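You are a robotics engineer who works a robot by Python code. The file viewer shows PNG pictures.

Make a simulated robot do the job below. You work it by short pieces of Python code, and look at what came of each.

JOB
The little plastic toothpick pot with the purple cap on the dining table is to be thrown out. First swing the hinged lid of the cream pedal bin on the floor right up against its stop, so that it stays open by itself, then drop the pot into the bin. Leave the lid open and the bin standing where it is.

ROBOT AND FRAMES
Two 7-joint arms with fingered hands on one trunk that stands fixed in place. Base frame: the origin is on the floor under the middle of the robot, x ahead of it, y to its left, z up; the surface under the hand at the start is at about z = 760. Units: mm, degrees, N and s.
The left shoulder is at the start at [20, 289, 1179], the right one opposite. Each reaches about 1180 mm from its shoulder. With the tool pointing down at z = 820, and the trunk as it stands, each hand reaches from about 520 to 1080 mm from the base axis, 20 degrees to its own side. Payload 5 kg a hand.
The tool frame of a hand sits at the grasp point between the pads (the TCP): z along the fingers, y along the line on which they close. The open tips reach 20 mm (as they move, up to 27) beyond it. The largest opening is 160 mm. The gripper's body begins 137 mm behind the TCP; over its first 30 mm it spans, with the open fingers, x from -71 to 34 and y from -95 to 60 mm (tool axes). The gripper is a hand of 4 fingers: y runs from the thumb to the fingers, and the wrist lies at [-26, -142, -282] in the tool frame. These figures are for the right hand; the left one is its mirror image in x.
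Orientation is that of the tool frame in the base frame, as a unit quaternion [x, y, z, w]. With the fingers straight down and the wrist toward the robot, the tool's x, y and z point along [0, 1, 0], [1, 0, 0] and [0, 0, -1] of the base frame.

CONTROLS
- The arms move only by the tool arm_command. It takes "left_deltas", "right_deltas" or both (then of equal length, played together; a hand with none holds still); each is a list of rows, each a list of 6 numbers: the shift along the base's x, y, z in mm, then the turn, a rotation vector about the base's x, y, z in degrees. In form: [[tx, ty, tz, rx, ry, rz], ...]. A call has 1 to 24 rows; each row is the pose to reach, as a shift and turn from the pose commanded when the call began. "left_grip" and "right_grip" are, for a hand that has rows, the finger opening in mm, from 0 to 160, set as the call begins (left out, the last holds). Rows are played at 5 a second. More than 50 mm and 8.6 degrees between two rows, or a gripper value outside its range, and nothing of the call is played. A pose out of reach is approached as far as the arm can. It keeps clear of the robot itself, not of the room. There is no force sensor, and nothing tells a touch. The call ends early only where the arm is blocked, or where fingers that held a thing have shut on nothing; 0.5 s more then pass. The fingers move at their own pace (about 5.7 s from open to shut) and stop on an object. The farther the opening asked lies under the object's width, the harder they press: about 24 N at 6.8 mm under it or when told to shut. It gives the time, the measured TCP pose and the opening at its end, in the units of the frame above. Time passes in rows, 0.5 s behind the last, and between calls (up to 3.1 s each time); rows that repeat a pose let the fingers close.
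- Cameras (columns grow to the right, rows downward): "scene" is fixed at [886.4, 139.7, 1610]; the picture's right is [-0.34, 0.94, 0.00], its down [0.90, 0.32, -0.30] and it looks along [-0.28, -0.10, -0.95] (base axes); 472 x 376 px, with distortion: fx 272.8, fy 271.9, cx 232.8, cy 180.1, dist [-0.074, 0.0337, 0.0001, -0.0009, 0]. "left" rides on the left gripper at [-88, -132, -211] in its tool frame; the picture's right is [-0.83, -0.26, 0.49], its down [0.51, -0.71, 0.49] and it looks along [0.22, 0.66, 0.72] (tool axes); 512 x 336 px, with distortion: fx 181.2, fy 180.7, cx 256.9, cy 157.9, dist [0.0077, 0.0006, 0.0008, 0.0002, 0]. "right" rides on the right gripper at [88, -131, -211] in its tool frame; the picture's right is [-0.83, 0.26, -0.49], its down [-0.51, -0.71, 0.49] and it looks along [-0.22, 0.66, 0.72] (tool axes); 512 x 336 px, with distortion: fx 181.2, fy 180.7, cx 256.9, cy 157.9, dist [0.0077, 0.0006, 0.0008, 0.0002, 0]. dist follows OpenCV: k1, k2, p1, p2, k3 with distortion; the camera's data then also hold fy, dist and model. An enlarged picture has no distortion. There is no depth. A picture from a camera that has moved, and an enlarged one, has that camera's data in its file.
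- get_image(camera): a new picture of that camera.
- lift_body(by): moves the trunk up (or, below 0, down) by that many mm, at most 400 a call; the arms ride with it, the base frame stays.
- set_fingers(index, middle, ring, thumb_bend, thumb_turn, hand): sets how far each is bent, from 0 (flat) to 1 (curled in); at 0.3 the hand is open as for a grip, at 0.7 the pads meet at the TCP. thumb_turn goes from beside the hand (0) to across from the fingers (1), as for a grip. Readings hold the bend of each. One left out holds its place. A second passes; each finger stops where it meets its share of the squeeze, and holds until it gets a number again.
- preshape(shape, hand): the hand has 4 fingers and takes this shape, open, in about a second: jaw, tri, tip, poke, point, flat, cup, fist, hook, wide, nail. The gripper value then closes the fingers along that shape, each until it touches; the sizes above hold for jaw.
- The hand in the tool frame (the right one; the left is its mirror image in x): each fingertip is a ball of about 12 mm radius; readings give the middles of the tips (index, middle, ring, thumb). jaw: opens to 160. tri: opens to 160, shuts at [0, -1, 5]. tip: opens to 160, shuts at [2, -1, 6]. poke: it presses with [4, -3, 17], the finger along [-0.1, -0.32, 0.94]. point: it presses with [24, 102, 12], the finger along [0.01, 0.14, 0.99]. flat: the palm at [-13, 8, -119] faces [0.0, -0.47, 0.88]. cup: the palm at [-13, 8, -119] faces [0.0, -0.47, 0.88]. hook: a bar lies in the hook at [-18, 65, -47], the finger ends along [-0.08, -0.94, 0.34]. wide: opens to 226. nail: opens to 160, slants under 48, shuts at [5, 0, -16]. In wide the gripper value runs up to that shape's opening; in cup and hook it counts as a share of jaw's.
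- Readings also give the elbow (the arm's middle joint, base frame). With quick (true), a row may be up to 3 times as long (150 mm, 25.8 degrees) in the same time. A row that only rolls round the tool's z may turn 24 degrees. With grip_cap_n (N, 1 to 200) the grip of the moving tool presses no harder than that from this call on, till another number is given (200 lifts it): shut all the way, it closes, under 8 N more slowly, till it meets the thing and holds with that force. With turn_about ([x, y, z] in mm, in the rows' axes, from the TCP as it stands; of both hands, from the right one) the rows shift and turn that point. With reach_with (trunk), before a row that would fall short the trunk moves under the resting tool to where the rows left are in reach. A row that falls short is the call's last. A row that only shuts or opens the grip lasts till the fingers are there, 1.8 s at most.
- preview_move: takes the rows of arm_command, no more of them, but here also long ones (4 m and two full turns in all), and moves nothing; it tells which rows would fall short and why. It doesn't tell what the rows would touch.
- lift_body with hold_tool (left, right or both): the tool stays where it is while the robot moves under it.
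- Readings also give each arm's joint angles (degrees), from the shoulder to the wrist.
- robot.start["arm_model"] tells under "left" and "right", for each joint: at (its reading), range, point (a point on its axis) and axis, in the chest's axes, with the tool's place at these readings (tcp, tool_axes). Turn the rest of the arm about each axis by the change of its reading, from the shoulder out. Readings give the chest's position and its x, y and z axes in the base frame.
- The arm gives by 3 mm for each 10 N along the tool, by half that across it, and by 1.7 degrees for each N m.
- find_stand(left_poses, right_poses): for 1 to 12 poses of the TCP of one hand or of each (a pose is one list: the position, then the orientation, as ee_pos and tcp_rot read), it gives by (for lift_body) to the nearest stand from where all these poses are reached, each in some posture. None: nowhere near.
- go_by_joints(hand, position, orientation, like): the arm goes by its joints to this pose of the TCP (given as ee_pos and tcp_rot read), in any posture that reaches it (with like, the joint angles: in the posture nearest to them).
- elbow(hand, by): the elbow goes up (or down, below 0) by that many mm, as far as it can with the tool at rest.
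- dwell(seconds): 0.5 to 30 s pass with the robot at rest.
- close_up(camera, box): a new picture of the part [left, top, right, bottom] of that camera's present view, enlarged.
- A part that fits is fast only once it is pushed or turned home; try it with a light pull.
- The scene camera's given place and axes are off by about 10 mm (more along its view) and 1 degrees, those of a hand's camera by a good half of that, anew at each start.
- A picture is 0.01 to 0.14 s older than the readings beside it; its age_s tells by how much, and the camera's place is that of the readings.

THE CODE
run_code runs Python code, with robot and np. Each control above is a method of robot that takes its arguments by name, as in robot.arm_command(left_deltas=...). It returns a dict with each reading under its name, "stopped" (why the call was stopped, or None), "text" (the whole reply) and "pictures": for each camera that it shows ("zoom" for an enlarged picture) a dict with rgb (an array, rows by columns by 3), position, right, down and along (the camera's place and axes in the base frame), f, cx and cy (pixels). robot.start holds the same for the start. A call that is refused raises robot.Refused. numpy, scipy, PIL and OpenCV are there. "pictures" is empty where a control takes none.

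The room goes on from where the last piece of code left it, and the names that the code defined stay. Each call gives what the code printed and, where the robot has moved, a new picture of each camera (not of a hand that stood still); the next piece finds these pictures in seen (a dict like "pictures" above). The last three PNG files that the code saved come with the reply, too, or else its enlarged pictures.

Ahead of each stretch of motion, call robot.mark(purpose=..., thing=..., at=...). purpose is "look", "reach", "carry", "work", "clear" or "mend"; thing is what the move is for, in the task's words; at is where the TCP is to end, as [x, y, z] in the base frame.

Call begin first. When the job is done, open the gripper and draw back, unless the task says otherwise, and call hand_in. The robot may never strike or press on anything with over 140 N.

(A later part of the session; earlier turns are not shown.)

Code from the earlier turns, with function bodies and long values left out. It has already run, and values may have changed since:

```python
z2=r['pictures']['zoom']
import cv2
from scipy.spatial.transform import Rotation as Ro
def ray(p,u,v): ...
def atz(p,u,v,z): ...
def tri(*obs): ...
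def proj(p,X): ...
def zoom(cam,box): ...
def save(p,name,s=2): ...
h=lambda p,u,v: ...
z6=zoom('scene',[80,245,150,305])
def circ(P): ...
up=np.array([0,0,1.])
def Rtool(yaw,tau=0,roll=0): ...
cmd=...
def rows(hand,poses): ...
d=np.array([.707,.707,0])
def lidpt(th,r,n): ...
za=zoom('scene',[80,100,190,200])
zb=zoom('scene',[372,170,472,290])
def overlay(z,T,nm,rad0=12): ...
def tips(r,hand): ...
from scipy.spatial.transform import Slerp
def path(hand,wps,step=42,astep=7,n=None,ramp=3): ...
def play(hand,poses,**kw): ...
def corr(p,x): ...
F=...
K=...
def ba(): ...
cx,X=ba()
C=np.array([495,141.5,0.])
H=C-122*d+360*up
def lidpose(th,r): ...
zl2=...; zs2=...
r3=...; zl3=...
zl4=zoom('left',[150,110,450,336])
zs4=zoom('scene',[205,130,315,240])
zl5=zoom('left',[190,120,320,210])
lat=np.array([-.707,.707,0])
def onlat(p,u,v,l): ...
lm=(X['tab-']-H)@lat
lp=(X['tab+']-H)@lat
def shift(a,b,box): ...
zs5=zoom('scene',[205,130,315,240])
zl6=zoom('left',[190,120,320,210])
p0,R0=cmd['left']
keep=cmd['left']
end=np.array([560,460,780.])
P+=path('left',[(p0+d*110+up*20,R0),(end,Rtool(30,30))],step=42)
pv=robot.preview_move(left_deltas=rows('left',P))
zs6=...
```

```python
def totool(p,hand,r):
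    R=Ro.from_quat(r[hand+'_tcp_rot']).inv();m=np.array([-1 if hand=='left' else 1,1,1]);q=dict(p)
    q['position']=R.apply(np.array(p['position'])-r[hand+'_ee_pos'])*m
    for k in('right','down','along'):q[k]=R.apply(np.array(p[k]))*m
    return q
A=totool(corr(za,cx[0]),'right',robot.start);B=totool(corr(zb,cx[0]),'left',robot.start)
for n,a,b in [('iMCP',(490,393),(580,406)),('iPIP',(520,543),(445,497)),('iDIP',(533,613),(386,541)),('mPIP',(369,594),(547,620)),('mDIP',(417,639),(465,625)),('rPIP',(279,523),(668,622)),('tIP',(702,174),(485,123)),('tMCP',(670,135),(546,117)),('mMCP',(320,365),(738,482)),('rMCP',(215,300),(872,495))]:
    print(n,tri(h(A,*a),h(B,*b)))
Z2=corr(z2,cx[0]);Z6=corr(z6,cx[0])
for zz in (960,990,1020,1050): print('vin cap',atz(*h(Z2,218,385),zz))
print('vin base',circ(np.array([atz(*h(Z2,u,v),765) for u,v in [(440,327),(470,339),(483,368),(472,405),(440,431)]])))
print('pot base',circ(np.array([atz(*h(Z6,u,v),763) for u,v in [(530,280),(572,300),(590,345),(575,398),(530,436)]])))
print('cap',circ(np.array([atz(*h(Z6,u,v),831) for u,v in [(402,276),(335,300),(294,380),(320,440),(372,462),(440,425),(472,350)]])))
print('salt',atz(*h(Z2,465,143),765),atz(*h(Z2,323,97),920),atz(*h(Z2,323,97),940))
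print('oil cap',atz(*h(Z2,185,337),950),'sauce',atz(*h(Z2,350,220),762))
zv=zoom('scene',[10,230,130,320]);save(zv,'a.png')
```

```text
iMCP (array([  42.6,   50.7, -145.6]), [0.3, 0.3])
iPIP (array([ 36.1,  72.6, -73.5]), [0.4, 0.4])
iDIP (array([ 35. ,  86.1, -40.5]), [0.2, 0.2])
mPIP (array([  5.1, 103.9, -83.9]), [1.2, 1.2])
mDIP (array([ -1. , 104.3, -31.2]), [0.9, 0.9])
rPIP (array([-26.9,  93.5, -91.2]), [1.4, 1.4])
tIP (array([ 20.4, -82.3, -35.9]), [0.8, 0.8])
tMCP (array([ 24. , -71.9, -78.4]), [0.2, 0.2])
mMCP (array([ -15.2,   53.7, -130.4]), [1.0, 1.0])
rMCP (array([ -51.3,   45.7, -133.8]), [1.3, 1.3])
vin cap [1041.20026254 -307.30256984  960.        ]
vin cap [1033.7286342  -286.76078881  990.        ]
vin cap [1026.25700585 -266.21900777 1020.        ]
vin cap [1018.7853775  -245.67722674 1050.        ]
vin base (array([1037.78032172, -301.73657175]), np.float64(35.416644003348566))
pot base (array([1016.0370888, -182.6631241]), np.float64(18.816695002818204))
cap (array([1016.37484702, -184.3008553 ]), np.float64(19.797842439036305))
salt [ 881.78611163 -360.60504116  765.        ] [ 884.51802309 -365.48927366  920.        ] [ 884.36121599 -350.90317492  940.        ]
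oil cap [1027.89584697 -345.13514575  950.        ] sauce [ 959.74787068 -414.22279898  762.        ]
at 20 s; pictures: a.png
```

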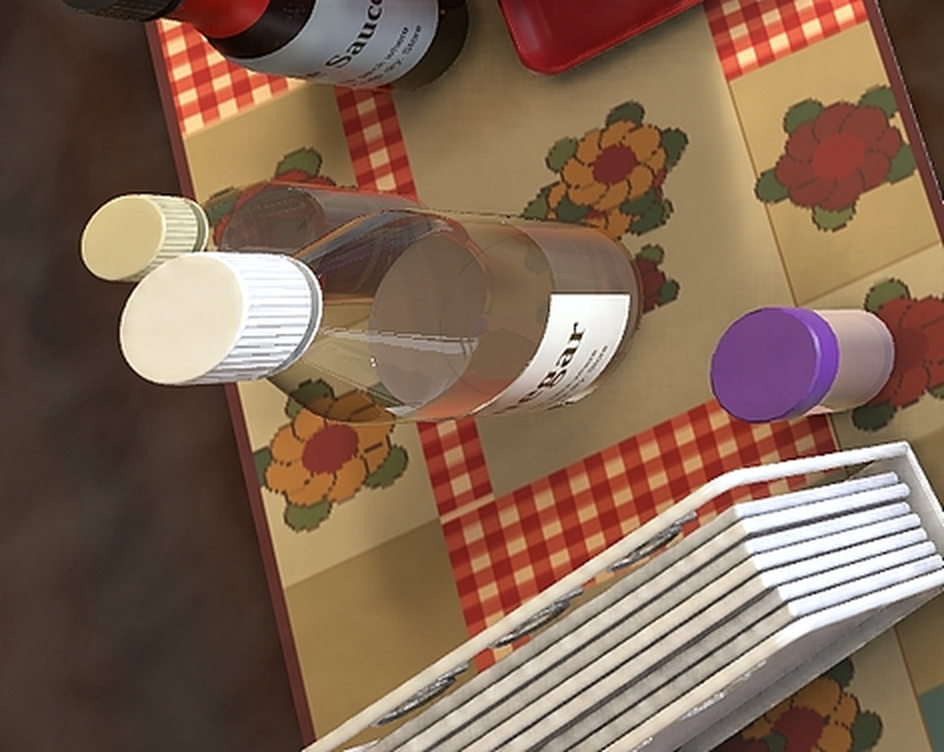

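```python
def hand_spheres(gap):
    S=[];ty=gap/2+12;tz=13 if gap<120 else 7
    def seg(a,b,r0,r1,n=4):
        for t in np.linspace(0,1,n):S.append(np.r_[np.array(a)*(1-t)+np.array(b)*t,r0*(1-t)+r1*t])
    for mcp,L1,L2,tx,dz,dip in [((22,48,-130),62,36,11,0,(-4,-44)),((-16,54,-130),68,53,-19,0,(12,-37)),((-54,46,-134),64,55,-48,-6,(8,-37))]:
        tip=np.array([tx,ty,tz+dz]);D=tip+[0,*dip];M=np.array(mcp,float);v=(D-M)[1:];L=np.linalg.norm(v);u=v/L
        a=(L1**2-L2**2+L*L)/(2*L);hh=np.sqrt(max(L1**2-a*a,100));Pp=np.r_[(M[0]+tx)/2,M[1:]+a*u+hh*np.array([u[1],-u[0]])]
        seg(M,Pp,19,19);seg(Pp,D,19,17);seg(D,tip,17,14)
    tt=np.array([0,-ty-1,tz-2]);ip=tt+[4,0,-40];seg(tt,ip,15,20);seg(ip,(6,-60,-78),20,22);seg((6,-60,-78),(-5,-45,-140),24,32)
    for x in(-50,-20,10):seg((x,35,-140),(x,-70,-195),30,32)
    seg((-26,-90,-212),(-26,-142,-282),55,55);S.append([88,-131,-211,30])
    return np.array(S)
pot=np.array([1016.3,-183.7,0]);e=np.array([.805,-.593]);m=np.array([-.593,-.805]);hc=np.array([1037.5,-147])
def clear(p,R,gap):
    S=hand_spheres(gap);W=p+R.apply(S[:,:3]);r=S[:,3]
    def cyl(c,rad,top):
        a=np.linalg.norm(W[:,:2]-c,axis=1)-rad;b=W[:,2]-top
        return (np.where((a>0)&(b>0),np.hypot(a,b),np.maximum(a,b))-r).min()
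    q=W[:,:2]-hc;a=np.maximum(np.maximum(-3-q@e,q@e-156),0);b=np.maximum(np.maximum(q@m-3,-57-q@m),0);c=np.maximum(W[:,2]-915,0)
    return np.array([(np.sqrt(a*a+b*b+c*c)-r).min(),min(cyl([1038,-301],36,900),cyl([1038,-301],20,975)),cyl([883,-361],28,930),(W[:,2]-r-762).min(),cyl(pot[:2],20,832)]).round(0)
G=np.array([-3,0,12.])
for yaw in(-65,-70,-75,-80):
    for roll in(35,45,55):
        R=Rtool(yaw,0,roll);p=pot+812*up-R.apply(G);print(yaw,roll,clear(p,R,64),clear(p,R,38))
Rg=Rtool(-74,0,45);pg=pot+812*up-Rg.apply(G);preg=pg+[-52,-10,58]
P=path('right',[(preg,Rg)],astep=6);print(len(P))
for i,(p,R) in enumerate(P):print(p.round(0),clear(p,R,max(64,160-28*.2*i)))
print(robot.preview_move(right_deltas=rows('right',P+[(pg,Rg)]))['text'])
for yw,ta,ro in[(-20,20,5),(0,25,0),(-45,10,10),(-45,20,0)]:
    Rd=Rtool(yw,ta,ro);print(yw,ta,ro,Rd.apply([-26,-142,-282]).round(0),Rd.apply([88,-131,-211]).round(0))
    print(robot.preview_move(right_deltas=rows('right',[(preg,Rg),(pg,Rg),(pg+[-70,0,100],Rg),(np.array([560,130,860.]),Rd),(np.array([505,150,600.]),Rd),(np.array([503,150,380.]),Rd)]))['text'])
```

```text
-65 35 [ 20. -13.  41.  14.   8.] [14. -7. 41. 14. -5.]
-65 45 [20. -6. 31.  8.  8.] [15. -2. 31.  8. -5.]
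-65 55 [21. -2. 24.  2.  8.] [15.  3. 24.  2. -5.]
-70 35 [16. -4. 47. 14.  8.] [12.  1. 47. 14. -5.]
-70 45 [17.  3. 39.  8.  8.] [12.  7. 39.  8. -5.]
-70 55 [17.  6. 35.  2.  8.] [13. 12. 35.  2. -5.]
-75 35 [13.  5. 53. 14.  8.] [ 9.  9. 55. 14. -5.]
-75 45 [13. 11. 47.  8.  8.] [ 9. 15. 49.  8. -5.]
-75 55 [14. 14. 43.  2.  8.] [10. 20. 46.  2. -5.]
-80 35 [10. 14. 55. 14.  8.] [ 6. 17. 61. 14. -5.]
-80 45 [10. 19. 51.  8.  8.] [ 7. 24. 56.  8. -5.]
-80 55 [10. 21. 48.  2.  8.] [ 7. 28. 53.  2. -5.]
17
[ 687. -169.  952.] [239. 228. 135. 168. 232.]
[ 699. -170.  948.] [232. 219. 126. 163. 222.]
[ 718. -172.  944.] [217. 206. 112. 156. 207.]
[ 736. -174.  939.] [203. 192.  99. 150. 193.]
[ 755. -176.  934.] [190. 178.  86. 143. 179.]
[ 773. -178.  929.] [178. 164.  75. 138. 165.]
[ 792. -179.  924.] [166. 151.  64. 133. 153.]
[ 810. -181.  919.] [155. 137.  55. 128. 140.]
[ 829. -183.  914.] [142. 120.  45. 118. 123.]
[ 847. -185.  910.] [133. 105.  37. 114. 111.]
[ 866. -187.  905.] [124.  91.  28. 106.  99.]
[ 884. -188.  900.] [115.  77.  20.  98.  88.]
[ 903. -190.  895.] [107.  64.  13.  90.  77.]
[ 921. -192.  890.] [100.  52.  11.  82.  67.]
[ 940. -194.  885.] [91. 40. 12. 74. 57.]
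[ 952. -195.  882.] [74. 34. 15. 68. 51.]
[ 958. -195.  881.] [66. 32. 17. 66. 48.]
every row is in reach
right fingertips at the last pose, as now bent (base frame): [[1047.0, -270.0, 826.0], [1028.0, -277.0, 804.0], [1004.0, -285.0, 788.0], [987.0, -96.0, 820.0]]
-20 20 5 [-53. -34. 310.] [-22.  82. 250.]
every row is in reach
right fingertips at the last pose, as now bent (base frame): [[587.0, 131.0, 344.0], [576.0, 103.0, 340.0], [568.0, 75.0, 343.0], [421.0, 180.0, 409.0]]
0 25 0 [-10. -26. 316.] [-30.  88. 247.]
every row is in reach
right fingertips at the last pose, as now bent (base frame): [[584.0, 160.0, 336.0], [584.0, 130.0, 335.0], [588.0, 101.0, 340.0], [418.0, 149.0, 416.0]]
-45 10 10 [-118.   13.  294.] [-28.  99. 242.]
every row is in reach
right fingertips at the last pose, as now bent (base frame): [[575.0, 95.0, 360.0], [554.0, 74.0, 354.0], [534.0, 52.0, 355.0], [439.0, 215.0, 393.0]]
-45 20 0 [-45.   8. 314.] [ 26.  98. 243.]
every row is in reach
right fingertips at the last pose, as now bent (base frame): [[571.0, 98.0, 343.0], [550.0, 76.0, 342.0], [531.0, 54.0, 347.0], [441.0, 212.0, 409.0]]
at 20 s; pictures: scene
```

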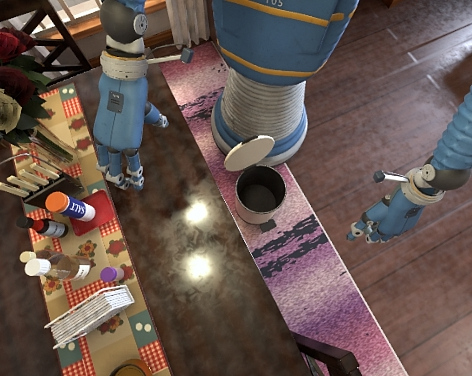

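```python
Rg=Rtool(-76,0,45);pg=pot+812*up-Rg.apply(G);preg=pg+[-52,6,56]
mid=(np.array([830,-145,930.]),Slerp([0,1],Ro.concatenate([cmd['right'][1],Rg]))(0.53))
P=path('right',[mid,(preg,Rg)],astep=6);print(len(P))
cl=np.array([clear(p,R,max(64,160-28*.2*i)) for i,(p,R) in enumerate(P)]).min(0);print(cl)
pv=robot.preview_move(right_deltas=rows('right',P+[(pg,Rg)]));print(pv['text'])
if 'every row is in reach' in pv['text'] and cl.min()>22:
    robot.mark(purpose='reach',thing='toothpick pot with the purple cap',at=list(map(float,pg)))
    r6=play('right',P,right_grip=64)
    zr6=zoom('right',[150,110,350,270]);zs7=zoom('scene',[50,215,180,325])
    overlay(corr(zr6,cx[2]),tips(r6,'right'),'a.png');overlay(corr(zs7,cx[0]),tips(r6,'right'),'b.png')
```

```text
17
[66. 45. 35. 64. 38.]
every row is in reach
right fingertips at the last pose, as now bent (base frame): [[1044.0, -271.0, 826.0], [1024.0, -277.0, 804.0], [1001.0, -284.0, 788.0], [990.0, -95.0, 820.0]]
time: 24.0
left_ee_pos: [561.9, 457.3, 776.8]
left_tcp_rot: [0.484, 0.835, -0.225, -0.131]
left_finger_gap: 39.7
left_shape: hook
left_bend: [0.59, 0.52, 0.58, 0.78, 0.13]
left_fingertips: [[-13.4, 53.8, -25.7], [18.2, 60.6, -15.4], [50.0, 50.3, -24.7], [-80.0, 75.8, -66.7]]
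left_joint angles: [132.1, 11.8, -15.2, 104.4, 5.2, -19.9, 6.4]
left_elbow: [367.8, 390.4, 1446.9]
right_ee_pos: [958.0, -179.9, 878.9]
right_tcp_rot: [0.918, 0.113, 0.378, -0.048]
right_finger_gap: 63.3
right_shape: jaw
right_bend: [0.54, 0.54, 0.54, 0.55, 1.0]
right_fingertips: [[9.7, 43.7, 6.1], [-19.2, 43.7, 5.6], [-47.4, 45.2, 0.2], [-0.4, -44.1, 4.4]]
right_joint angles: [115.9, -9.3, 12.4, 74.3, 81.5, 41.8, 4.9]
right_elbow: [429.3, -209.6, 1340.0]
right joints allow a turn about the tool's z of: [270.0, -270.0]
trunk travel left (down, up): [-181.0, 509.0]
chest position: [0.5, 10.9, 1182.0]
chest axes: [[1.0, 0.0, 0.0002], [0.0, 1.0, -0.009], [-0.0002, 0.009, 1.0]]
aim [ 958.1 -179.2  878.6] err 0.7
at 24 s; pictures: scene, right, a.png, b.png
```

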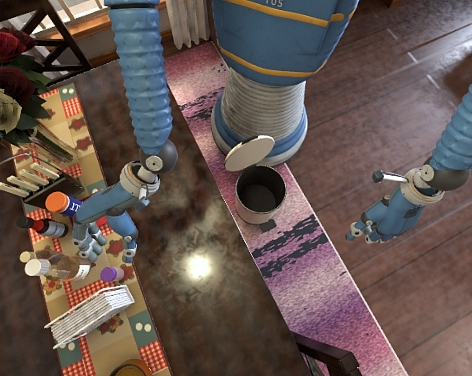

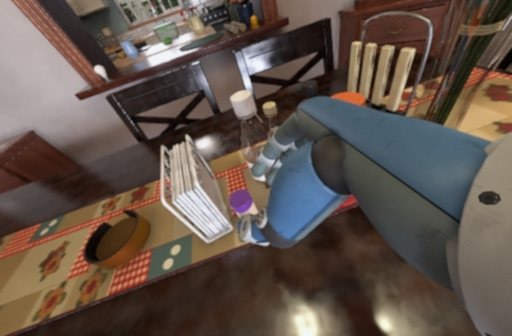

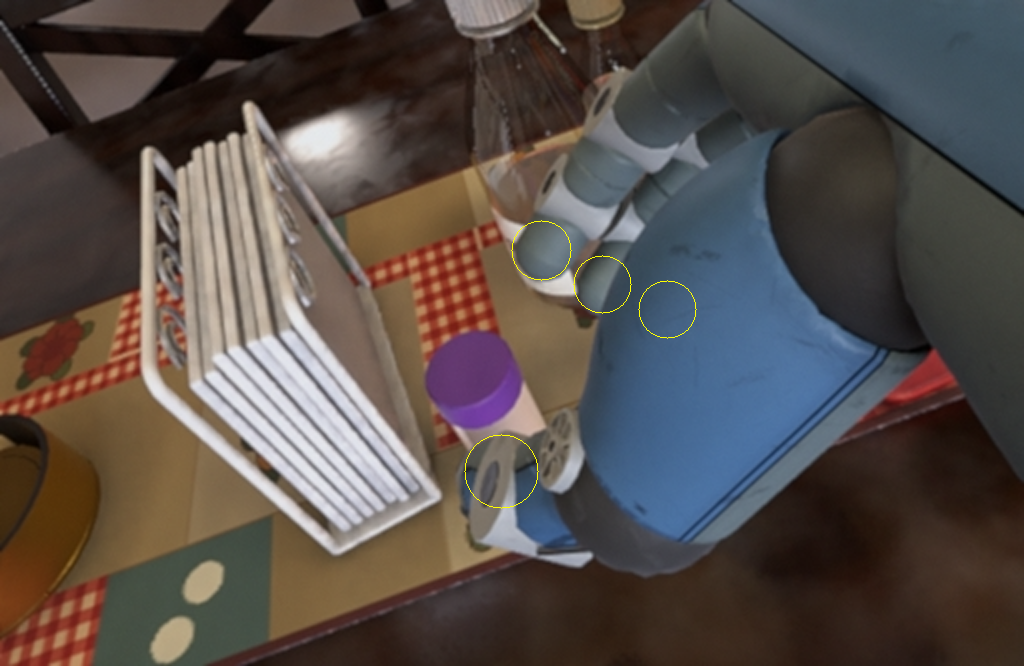

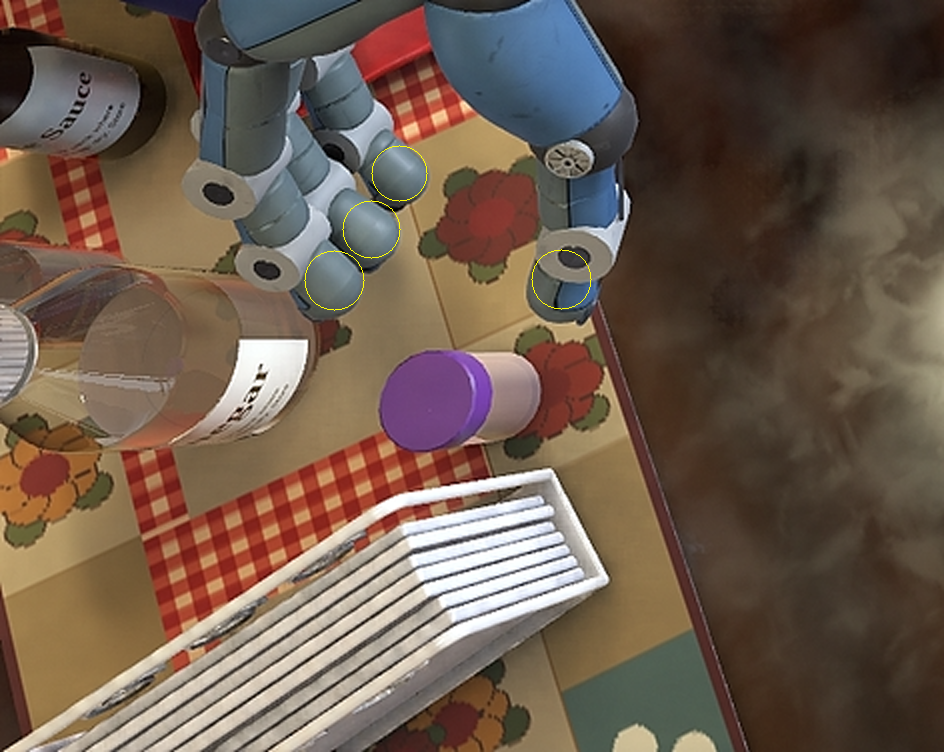

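```python
F['cap'].append(('r',zr6,470,368));F['dot1'].append(('r',zr6,172,640));F['dot2'].append(('r',zr6,203,582))
F['hb1'].append(('r',zr6,437,495));F['hb2'].append(('r',zr6,336,550));F['ht2'].append(('r',zr6,248,106));F['ht3'].append(('r',zr6,148,151))
T6=tips(r6,'right')
K+=[(T6[0],'r',zr6,543,250),(T6[1],'r',zr6,603,286),(T6[0],'s',zs7,333,283),(T6[1],'s',zs7,371,231),(T6[2],'s',zs7,399,174),(T6[3],'s',zs7,558,287)]
cx,X=ba()
print('cap',circ(np.array([atz(*h(corr(z6,cx[0]),u,v),X['cap'][2]-1) for u,v in [(402,276),(335,300),(294,380),(320,440),(372,462),(440,425),(472,350)]])))
print('vin',tri(h(corr(z2,cx[0]),218,385),(corr(seen['right'],cx[2]),240.5,95)))
```

```text
[[ 0.76 -7.6   2.91  0.33  0.01  0.83]
 [-0.91 -3.36  4.12 -0.11  0.22 -0.28]
 [ 3.73  0.11 -5.06 -0.46 -0.18  0.47]] 15.884336314148102 2.33658572156509
tab- [621.2 220.2 356. ]
tab+ [573.3 267.7 360.5]
root- [606.9 199.4 358. ]
root+ [553.1 253.7 363.7]
hinge- [434.7  33.5 363.5]
hinge+ [388.   80.7 371. ]
pedal [602.7 249.2  43.1]
spot [610.2 325.1   4.9]
cap [1015.6 -185.3  828.2]
dot1 [1119.4  -39.1  759. ]
dot2 [1125.7  -64.4  758.8]
hb1 [1035.9 -146.9  762.1]
hb2 [1068.6 -104.9  761.3]
ht1 [1037.8 -149.   908.9]
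ht2 [1160.5 -241.1  908.1]
ht3 [1193.3 -199.2  907.8]
cap (array([1015.61451332, -185.35744565]), np.float64(19.848551115689403))
vin (array([1037.8, -303.4,  965.3]), [0.7, 0.7])
at 24 s; pictures: none, as the robot has not moved
```

```python
pot=np.array([1015.7,-185,0]);G=np.array([-3.5,0,5.5]);pg=pot+808*up-Rg.apply(G)
P=path('right',[(pg+[-24,-4,24],Rg),(pg,Rg)],step=18);print(len(P))
robot.mark(purpose='reach',thing='toothpick pot with the purple cap',at=list(map(float,pg)))
r7=play('right',P)
if not r7['stopped'] and np.linalg.norm(np.array(r7['right_ee_pos'])-pg)<4:
    r8=play('right',[(pg,Rg)],right_grip=25,grip_cap_n=12)
    zr7=zoom('right',[180,120,330,250]);zs8=zoom('scene',[50,215,180,325])
    save(zr7,'a.png');save(zs8,'b.png')
```

```text
7
time: 25.9
left_ee_pos: [562.1, 457.3, 776.7]
left_tcp_rot: [0.484, 0.835, -0.225, -0.131]
left_finger_gap: 39.7
left_shape: hook
left_bend: [0.59, 0.52, 0.58, 0.78, 0.13]
left_fingertips: [[-13.4, 53.8, -25.7], [18.2, 60.6, -15.4], [50.0, 50.3, -24.7], [-80.0, 75.8, -66.7]]
left_joint angles: [132.1, 11.8, -15.2, 104.4, 5.2, -19.8, 6.4]
left_elbow: [365.2, 391.4, 1447.2]
right_ee_pos: [1014.8, -185.4, 813.2]
right_tcp_rot: [0.918, 0.113, 0.378, -0.048]
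right_finger_gap: 63.3
right_shape: jaw
right_bend: [0.54, 0.54, 0.54, 0.55, 1.0]
right_fingertips: [[9.7, 43.7, 6.1], [-19.2, 43.7, 5.6], [-47.4, 45.2, 0.2], [-0.4, -44.1, 4.4]]
right_joint angles: [102.8, -8.3, 12.6, 55.8, 84.0, 41.4, -4.2]
right_elbow: [460.2, -217.6, 1243.7]
right joints allow a turn about the tool's z of: [50.0, -170.0]
trunk travel left (down, up): [-181.0, 509.0]
chest position: [0.8, 10.8, 1182.0]
chest axes: [[1.0, -0.0001, 0.0], [0.0001, 1.0, -0.0089], [0.0, 0.0089, 1.0]]
aim [1014.3 -185.3  814.4] err 1.3
time: 27.3
left_ee_pos: [562.1, 457.4, 776.6]
left_tcp_rot: [0.484, 0.835, -0.225, -0.131]
left_finger_gap: 39.7
left_shape: hook
left_bend: [0.59, 0.52, 0.58, 0.78, 0.13]
left_fingertips: [[-13.4, 53.8, -25.7], [18.2, 60.6, -15.4], [50.0, 50.3, -24.7], [-80.0, 75.8, -66.7]]
left_joint angles: [132.1, 11.8, -15.2, 104.4, 5.2, -19.9, 6.4]
left_elbow: [365.2, 391.4, 1447.2]
right_ee_pos: [1013.1, -186.2, 813.1]
right_tcp_rot: [0.918, 0.113, 0.378, -0.048]
right_finger_gap: 32.2
right_shape: jaw
right_bend: [0.62, 0.62, 0.65, 0.62, 1.0]
right_fingertips: [[10.2, 27.8, 5.5], [-19.4, 28.5, 6.9], [-47.9, 22.7, 0.7], [1.0, -29.2, 4.0]]
right_joint angles: [102.8, -8.3, 12.5, 55.8, 83.9, 41.4, -4.0]
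right_elbow: [460.2, -217.6, 1243.7]
right joints allow a turn about the tool's z of: [50.0, -170.0]
trunk travel left (down, up): [-181.0, 509.0]
chest position: [0.9, 10.8, 1182.0]
chest axes: [[1.0, 0.0, -0.0001], [0.0, 1.0, -0.0089], [0.0001, 0.0089, 1.0]]
aim [1014.3 -185.3  814.4] err 2.0
at 27 s; pictures: scene, right, a.png, b.png
```

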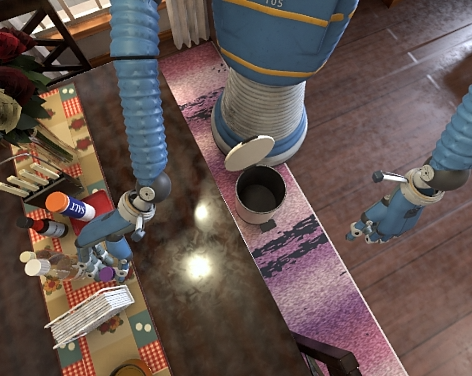

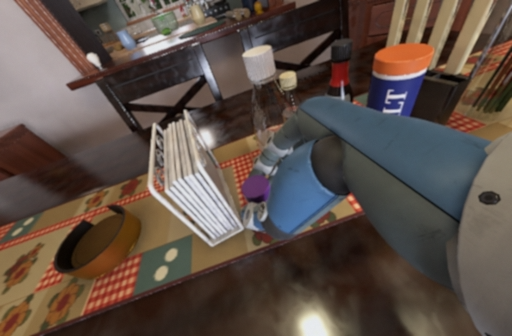

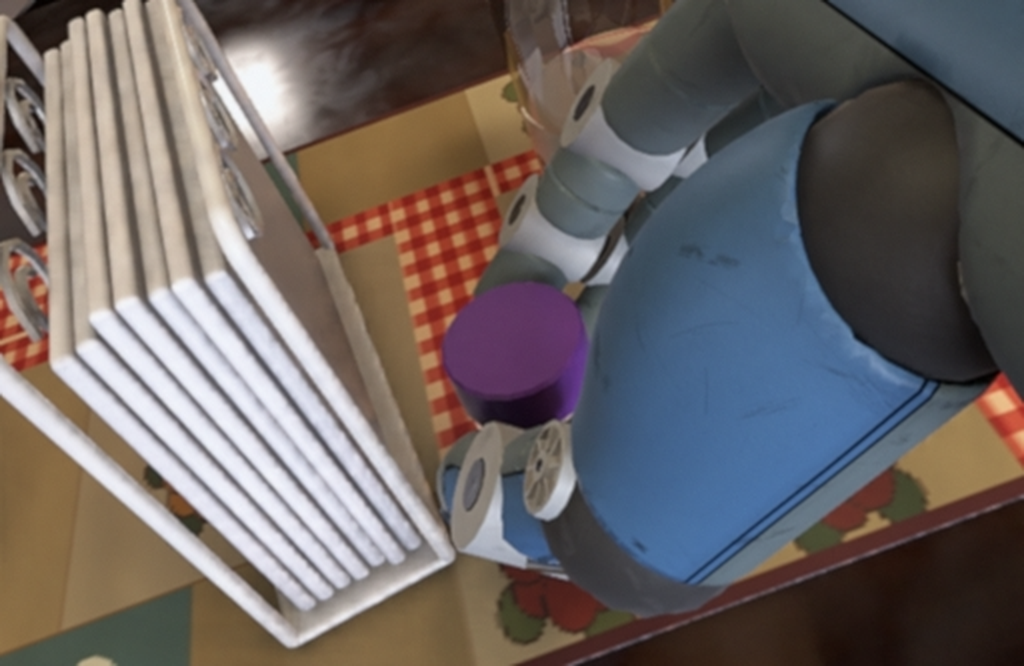

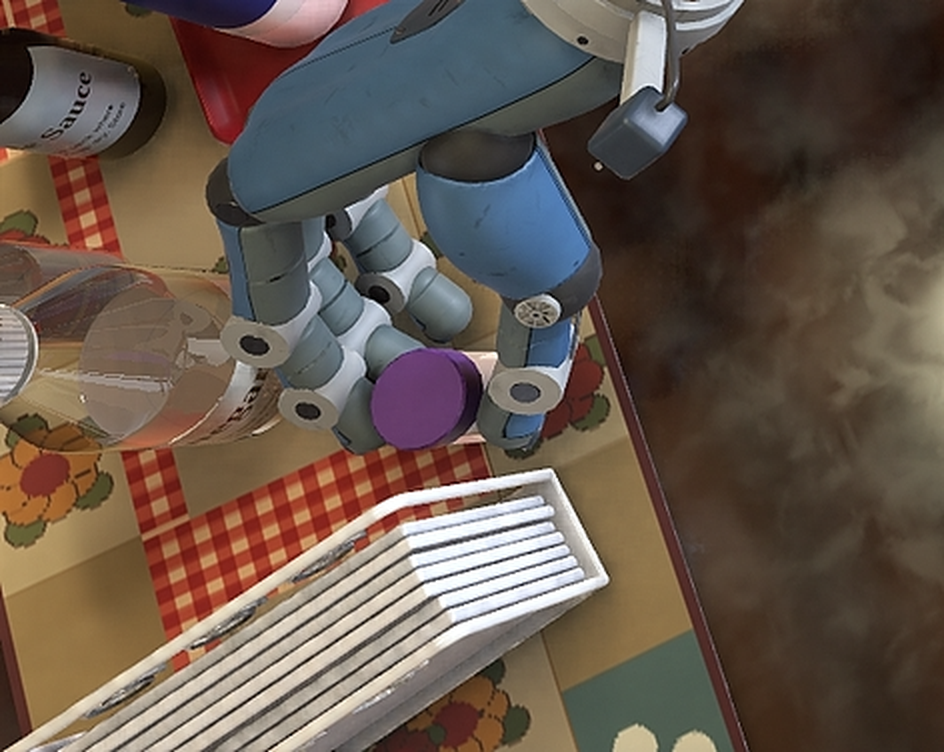

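```python
Rd=Rtool(-45,15,0);drop=C+20*d+365*up
sl=Slerp([0,1],Ro.concatenate([Rg,Rd]))
P=path('right',[(pg+[-12,-2,26],Rg),(pg+[-60,12,62],Rg),(np.array([880,-115,890.]),sl(0.1))],step=28)
print(np.array([clear(p,R,32) for p,R in P]))
robot.mark(purpose='carry',thing='toothpick pot with the purple cap',at=list(map(float,drop)))
r9=play('right',P)
zr8=zoom('right',[180,120,330,250]);zs9=zoom('scene',[90,190,190,280]);save(zr8,'a.png');save(zs9,'b.png')
P2=path('right',[(np.array([680,70,875.]),sl(0.6)),(np.array([555,160,770.]),sl(0.95)),(drop+12*d+260*up,Rd),(drop,Rd)],step=42)
print(len(P2));print(robot.preview_move(right_deltas=rows('right',P2[-24:]))['text'])
def clear2(p,R,gap):
    S=hand_spheres(gap);S=np.r_[S,[[-30,0,32,26]]];W=p+R.apply(S[:,:3]);r=S[:,3]
    a=np.maximum((W-[600,-40,0])@np.array([-.719,.695,0]),0);b=np.maximum(np.maximum(W[:,2]-762,660-W[:,2]),0)
    q=W-H;t=np.radians(95);rr=q@(d*np.cos(t)+up*np.sin(t));nn=q@(-d*np.sin(t)+up*np.cos(t))+8
    lidc=np.hypot(np.maximum(np.hypot(rr-130,q@lat)-135,0),nn)
    rim=np.hypot(np.linalg.norm((W-C)[:,:2],axis=1)-120,W[:,2]-350)-6
    return np.array([(np.hypot(a,b)-r).min(),(lidc-r).min(),(rim-r).min()]).round(0)
for p,R in P2:print(p.round(0),clear2(p,R,32))
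print(clear2(drop,Rd,75))
```

```text
[[  8.  17.  50.   8.  -8.]
 [ 16.  23.  48.  24.  -5.]
 [ 33.  41.  47.  43.   5.]
 [ 55.  64.  50.  58.  24.]
 [ 66.  82.  58.  66.  41.]
 [ 79. 106.  74.  71.  58.]
 [ 95. 132.  92.  76.  78.]
 [108. 151. 107.  77.  93.]
 [115. 160. 115.  77. 101.]]
time: 29.7
left_ee_pos: [561.6, 457.4, 777.0]
left_tcp_rot: [0.484, 0.835, -0.225, -0.131]
left_finger_gap: 39.7
left_shape: hook
left_bend: [0.59, 0.52, 0.58, 0.78, 0.13]
left_fingertips: [[-13.4, 53.8, -25.7], [18.2, 60.6, -15.4], [50.0, 50.3, -24.7], [-80.0, 75.8, -66.7]]
left_joint angles: [132.0, 11.8, -15.2, 104.4, 5.3, -19.8, 6.4]
left_elbow: [365.8, 389.7, 1447.0]
right_ee_pos: [880.4, -115.0, 889.6]
right_tcp_rot: [0.928, 0.141, 0.34, -0.055]
right_finger_gap: 31.8
right_shape: jaw
right_bend: [0.63, 0.62, 0.65, 0.62, 1.0]
right_fingertips: [[9.4, 27.2, 6.2], [-20.1, 26.9, 6.8], [-47.9, 22.7, 0.7], [1.0, -29.2, 4.0]]
right_joint angles: [122.7, -10.0, 20.0, 86.2, 81.1, 46.7, 4.7]
right_elbow: [404.2, -200.5, 1388.9]
right joints allow a turn about the tool's z of: [260.0, -280.0]
trunk travel left (down, up): [-181.0, 509.0]
chest position: [-0.6, 11.7, 1182.7]
chest axes: [[1.0, 0.0, 0.0006], [0.0, 1.0, -0.0093], [-0.0006, 0.0093, 1.0]]
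aim [ 880. -115.  890.] err 0.6
23
every row is in reach
right fingertips at the last pose, as now bent (base frame): [[534.0, 145.0, 351.0], [513.0, 124.0, 350.0], [491.0, 106.0, 357.0], [490.0, 176.0, 368.0]]
[ 869. -104.  890.] [ 58. 448. 561.]
[848. -83. 890.] [ 58. 435. 545.]
[817. -52. 889.] [ 57. 405. 523.]
[787. -23. 887.] [ 56. 377. 504.]
[756.   5. 884.] [ 54. 351. 488.]
[727.  31. 881.] [ 52. 328. 474.]
[697.  56. 877.] [ 50. 306. 463.]
[668.  80. 872.] [ 57. 286. 454.]
[636. 106. 857.] [ 76. 260. 437.]
[605. 130. 833.] [ 90. 232. 416.]
[577. 150. 803.] [ 91. 203. 392.]
[556. 160. 773.] [ 82. 176. 368.]
[542. 162. 739.] [ 79. 150. 339.]
[530. 163. 698.] [ 86. 127. 303.]
[521. 164. 655.] [ 92. 110. 264.]
[517. 164. 613.] [ 95. 104. 226.]
[515. 164. 573.] [ 98.  97. 189.]
[513. 163. 531.] [101.  91. 154.]
[511. 162. 490.] [111.  82. 122.]
[510. 160. 449.] [128.  76.  92.]
[509. 158. 407.] [154.  71.  69.]
[509. 157. 379.] [173.  67.  54.]
[509. 156. 365.] [183.  65.  42.]
[183.  65.  31.]
at 30 s; pictures: scene, right, a.png, b.png
```

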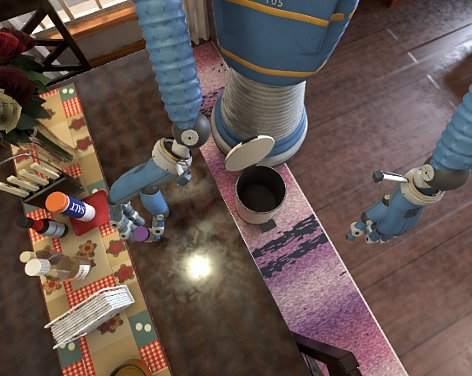

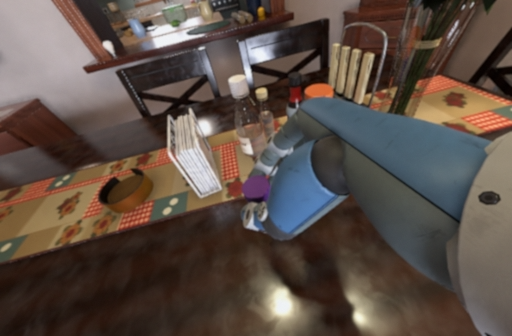

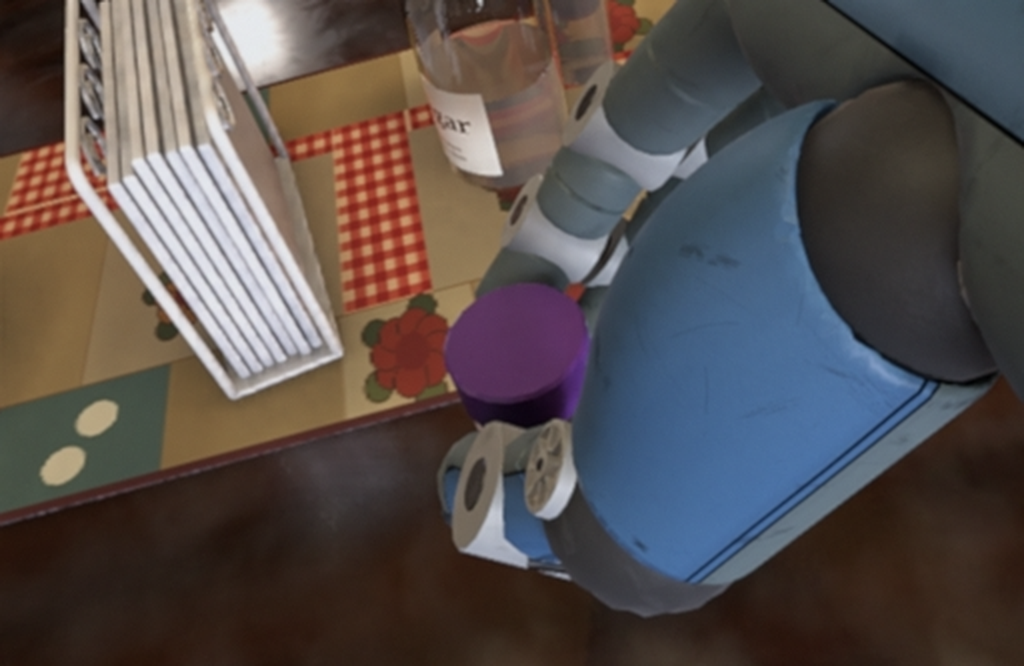

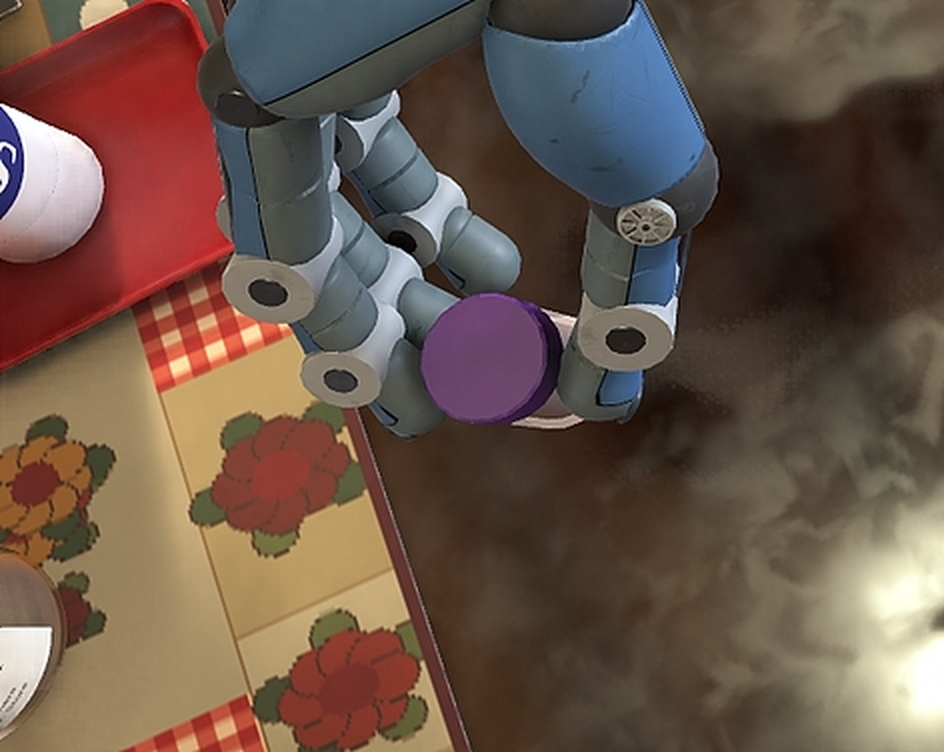

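```python
robot.mark(purpose='carry',thing='toothpick pot with the purple cap',at=list(map(float,drop)))
r10=play('right',P2)
zs10=zoom('scene',[205,130,315,240]);zl10=zoom('left',[310,130,500,290]);save(zs10,'a.png');save(zl10,'b.png')
```

```text
time: 34.8
left_ee_pos: [560.8, 458.3, 777.1]
left_tcp_rot: [0.485, 0.836, -0.224, -0.129]
left_finger_gap: 39.7
left_shape: hook
left_bend: [0.59, 0.52, 0.58, 0.78, 0.13]
left_fingertips: [[-13.4, 53.8, -25.7], [18.2, 60.6, -15.4], [50.0, 50.3, -24.7], [-80.0, 75.8, -66.7]]
left_joint angles: [132.0, 11.6, -15.2, 104.3, 5.3, -19.9, 6.5]
left_elbow: [369.7, 387.9, 1446.7]
right_ee_pos: [509.8, 152.8, 364.9]
right_tcp_rot: [0.916, 0.379, -0.051, -0.122]
right_finger_gap: 32.6
right_shape: jaw
right_bend: [0.63, 0.62, 0.65, 0.62, 1.0]
right_fingertips: [[9.4, 27.2, 6.2], [-18.8, 27.4, 7.6], [-47.9, 22.7, 0.7], [-0.4, -30.0, 3.7]]
right_joint angles: [60.0, -18.6, 46.7, 50.1, 66.0, 62.2, -42.1]
right_elbow: [366.5, -118.8, 952.0]
right joints allow a turn about the tool's z of: [10.0, -140.0]
trunk travel left (down, up): [-181.0, 509.0]
chest position: [-2.5, 12.0, 1182.6]
chest axes: [[1.0, 0.0, 0.0017], [0.0, 0.9999, -0.0105], [-0.0017, 0.0105, 0.9999]]
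aim [509.1 155.6 365. ] err 2.9
at 35 s; pictures: scene, right, a.png, b.png
```

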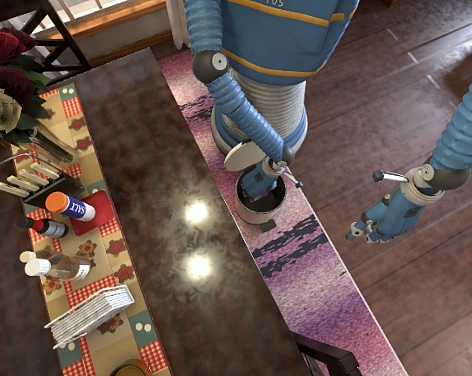

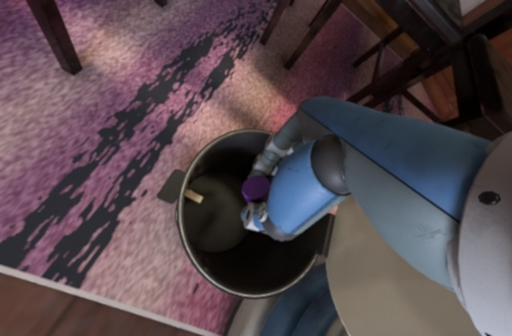

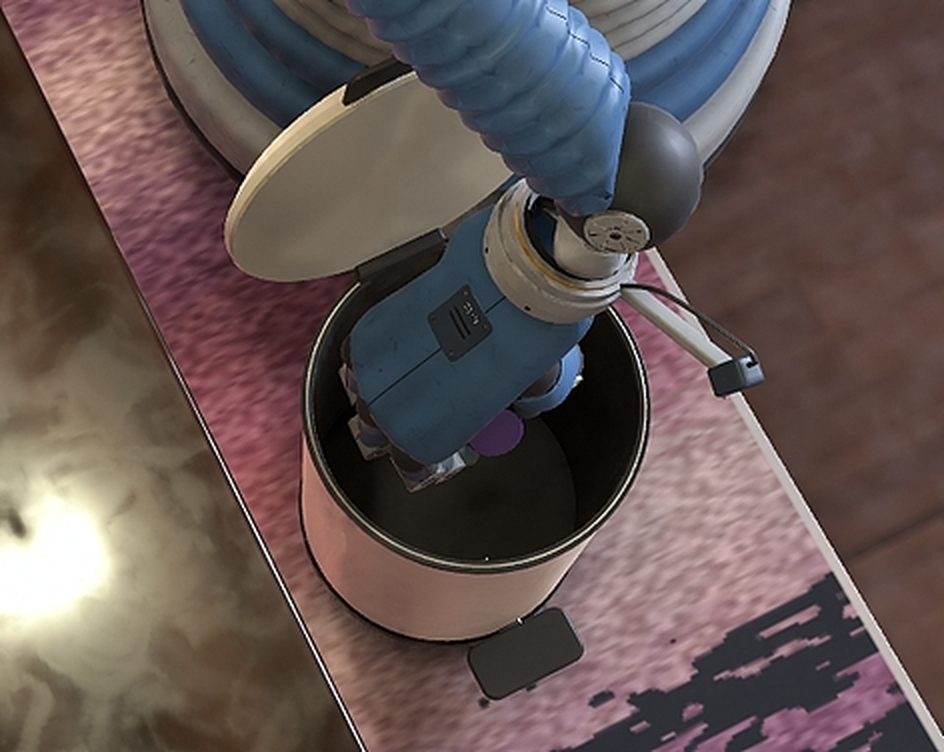

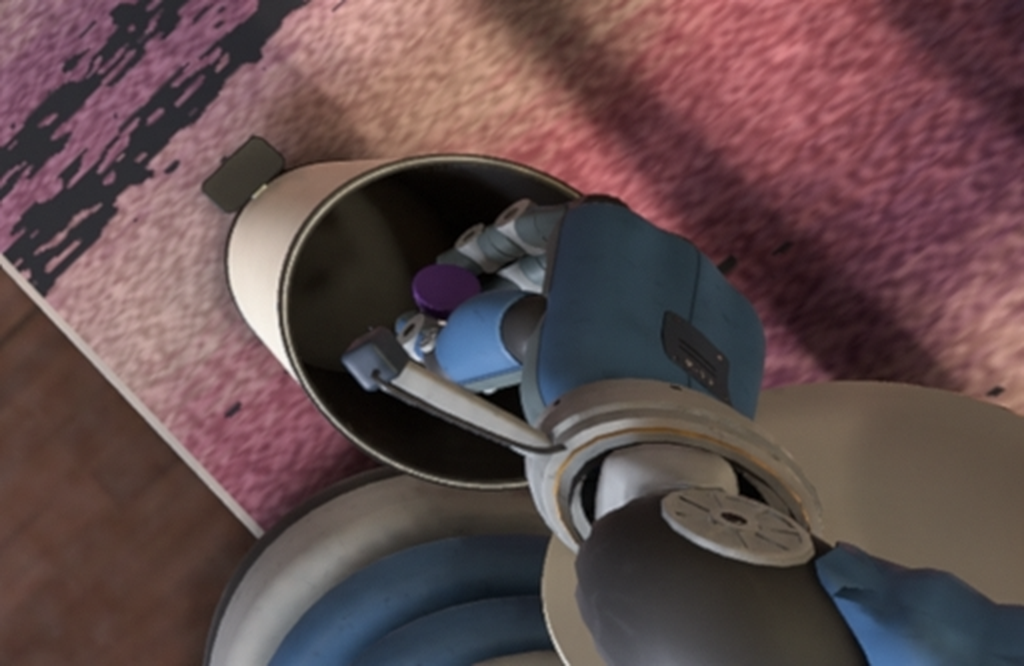

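```python
robot.mark(purpose='clear',thing='toothpick pot with the purple cap',at=list(map(float,drop)))
r11=play('right',[(drop,Rd)],right_grip=72)
zr11=zoom('right',[160,120,340,300]);save(zr11,'a.png')
```

```text
time: 36.3
left_ee_pos: [560.9, 458.4, 777.0]
left_tcp_rot: [0.484, 0.836, -0.225, -0.129]
left_finger_gap: 39.7
left_shape: hook
left_bend: [0.59, 0.52, 0.58, 0.78, 0.13]
left_fingertips: [[-13.4, 53.8, -25.7], [18.2, 60.6, -15.4], [50.0, 50.3, -24.7], [-80.0, 75.8, -66.7]]
left_joint angles: [132.0, 11.6, -15.2, 104.3, 5.3, -19.9, 6.5]
left_elbow: [369.7, 387.9, 1446.7]
right_ee_pos: [510.1, 152.9, 364.7]
right_tcp_rot: [0.916, 0.379, -0.049, -0.121]
right_finger_gap: 72.1
right_shape: jaw
right_bend: [0.52, 0.52, 0.52, 0.52, 1.0]
right_fingertips: [[10.4, 48.4, 7.2], [-18.9, 49.3, 6.3], [-47.9, 49.6, 0.7], [-0.4, -49.9, 4.0]]
right_joint angles: [60.0, -18.6, 46.6, 50.1, 65.9, 62.1, -41.9]
right_elbow: [366.5, -118.8, 952.0]
right joints allow a turn about the tool's z of: [10.0, -140.0]
trunk travel left (down, up): [-181.0, 509.0]
chest position: [-2.5, 12.0, 1182.5]
chest axes: [[1.0, 0.0, 0.0017], [0.0, 0.9999, -0.0105], [-0.0017, 0.0105, 0.9999]]
aim [509.1 155.6 365. ] err 2.9
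at 36 s; pictures: scene, right, a.png
```

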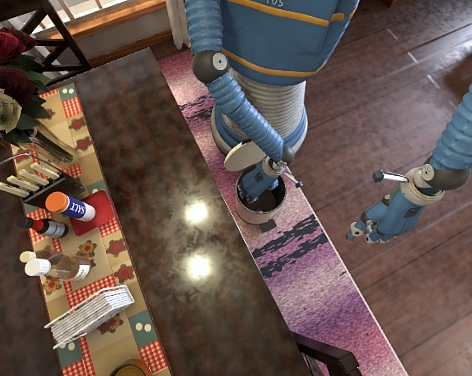

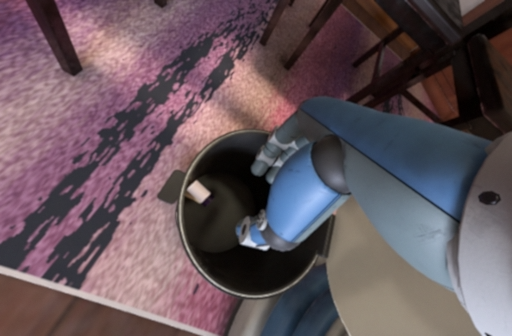

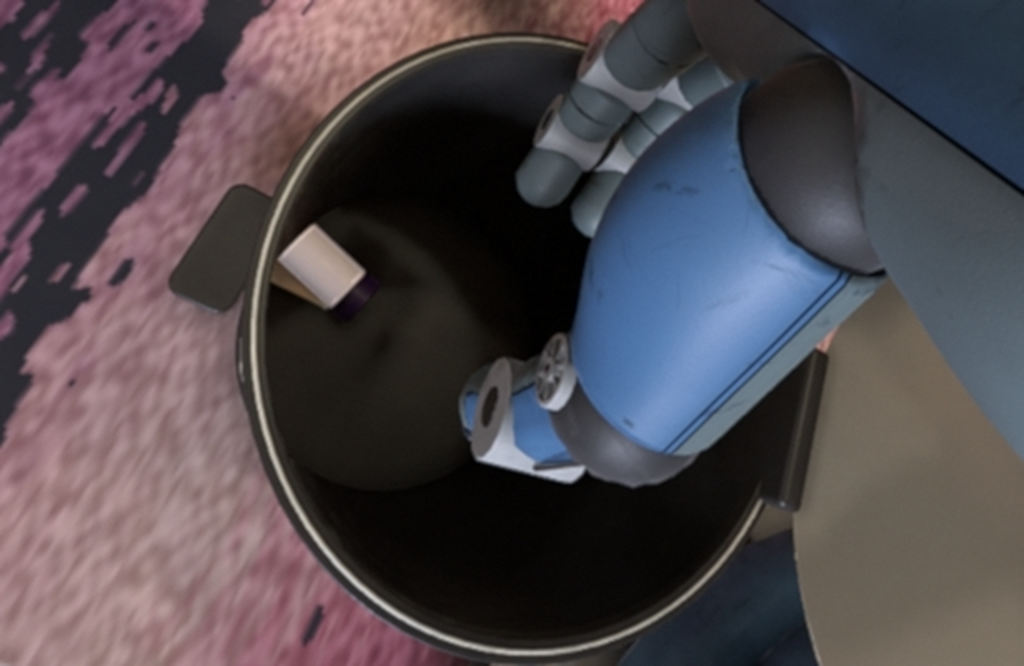

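```python
end=np.array([570,140,860.])
P=path('right',[(drop+14*d+260*up,Rd),(end,Rd)],step=42)
cl=np.array([clear2(p,R,72) for p,R in P]).min(0);print(len(P),cl)
pv=robot.preview_move(right_deltas=rows('right',P));print(pv['text'])
if 'every row is in reach' in pv['text'] and cl.min()>20:
    robot.mark(purpose='clear',thing='pedal bin',at=list(map(float,end)))
    r12=play('right',P)
    zs12=zoom('scene',[205,130,315,240]);zr12=zoom('right',[150,150,330,310]);zt12=zoom('scene',[10,180,170,350])
    print('rim',shift(zs6,zs12,(145,200,330,295)),'pedal',shift(zs2,zs12,(228,298,296,352)),'lid',shift(zs6,zs12,(105,85,142,148)))
    print('holder',shift(z2,zt12,(135,232,338,375)),'vinegar',shift(z2,zt12,(78,150,245,225)),'salt',shift(z2,zt12,(135,20,300,125)))
    save(zs12,'a.png');save(zr12,'b.png');save(zt12,'c.png')
```

```text
14 [66. 67. 43.]
every row is in reach
right fingertips at the last pose, as now bent (base frame): [[609.0, 115.0, 841.0], [590.0, 94.0, 841.0], [570.0, 72.0, 846.0], [536.0, 174.0, 868.0]]
time: 40.0
left_ee_pos: [560.9, 458.4, 777.1]
left_tcp_rot: [0.484, 0.836, -0.225, -0.129]
left_finger_gap: 39.7
left_shape: hook
left_bend: [0.59, 0.52, 0.58, 0.78, 0.13]
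left_fingertips: [[-13.4, 53.8, -25.7], [18.2, 60.6, -15.4], [50.0, 50.3, -24.7], [-80.0, 75.8, -66.7]]
left_joint angles: [132.1, 11.7, -15.2, 104.4, 5.3, -19.8, 6.5]
left_elbow: [365.1, 386.7, 1448.2]
right_ee_pos: [570.3, 137.4, 860.3]
right_tcp_rot: [0.916, 0.379, -0.049, -0.121]
right_finger_gap: 71.5
right_shape: jaw
right_bend: [0.52, 0.52, 0.52, 0.51, 1.0]
right_fingertips: [[9.9, 48.1, 6.9], [-18.9, 49.3, 6.3], [-47.9, 49.6, 0.7], [-0.4, -49.9, 4.0]]
right_joint angles: [103.9, -1.8, 73.2, 89.8, 88.6, 88.0, -45.0]
right_elbow: [452.3, -241.7, 1278.9]
right joints allow a turn about the tool's z of: [270.0, -100.0]
trunk travel left (down, up): [-181.0, 509.0]
chest position: [-1.9, 11.2, 1182.8]
chest axes: [[1.0, 0.0, 0.0012], [0.0, 0.9999, -0.01], [-0.0012, 0.01, 0.9999]]
aim [570. 140. 860.] err 2.6
rim (array([ 0.03, -0.07], dtype=float32), 0.989) pedal (array([ 0.25, -0.15], dtype=float32), 0.991) lid (array([-0.49,  0.55], dtype=float32), 0.93)
holder (array([ 0.  , -0.06], dtype=float32), 0.997) vinegar (array([-0.13, -0.01], dtype=float32), 0.987) salt (array([ 0.  , -0.03], dtype=float32), 0.998)
at 40 s; pictures: scene, right, a.png, b.png, c.png
```

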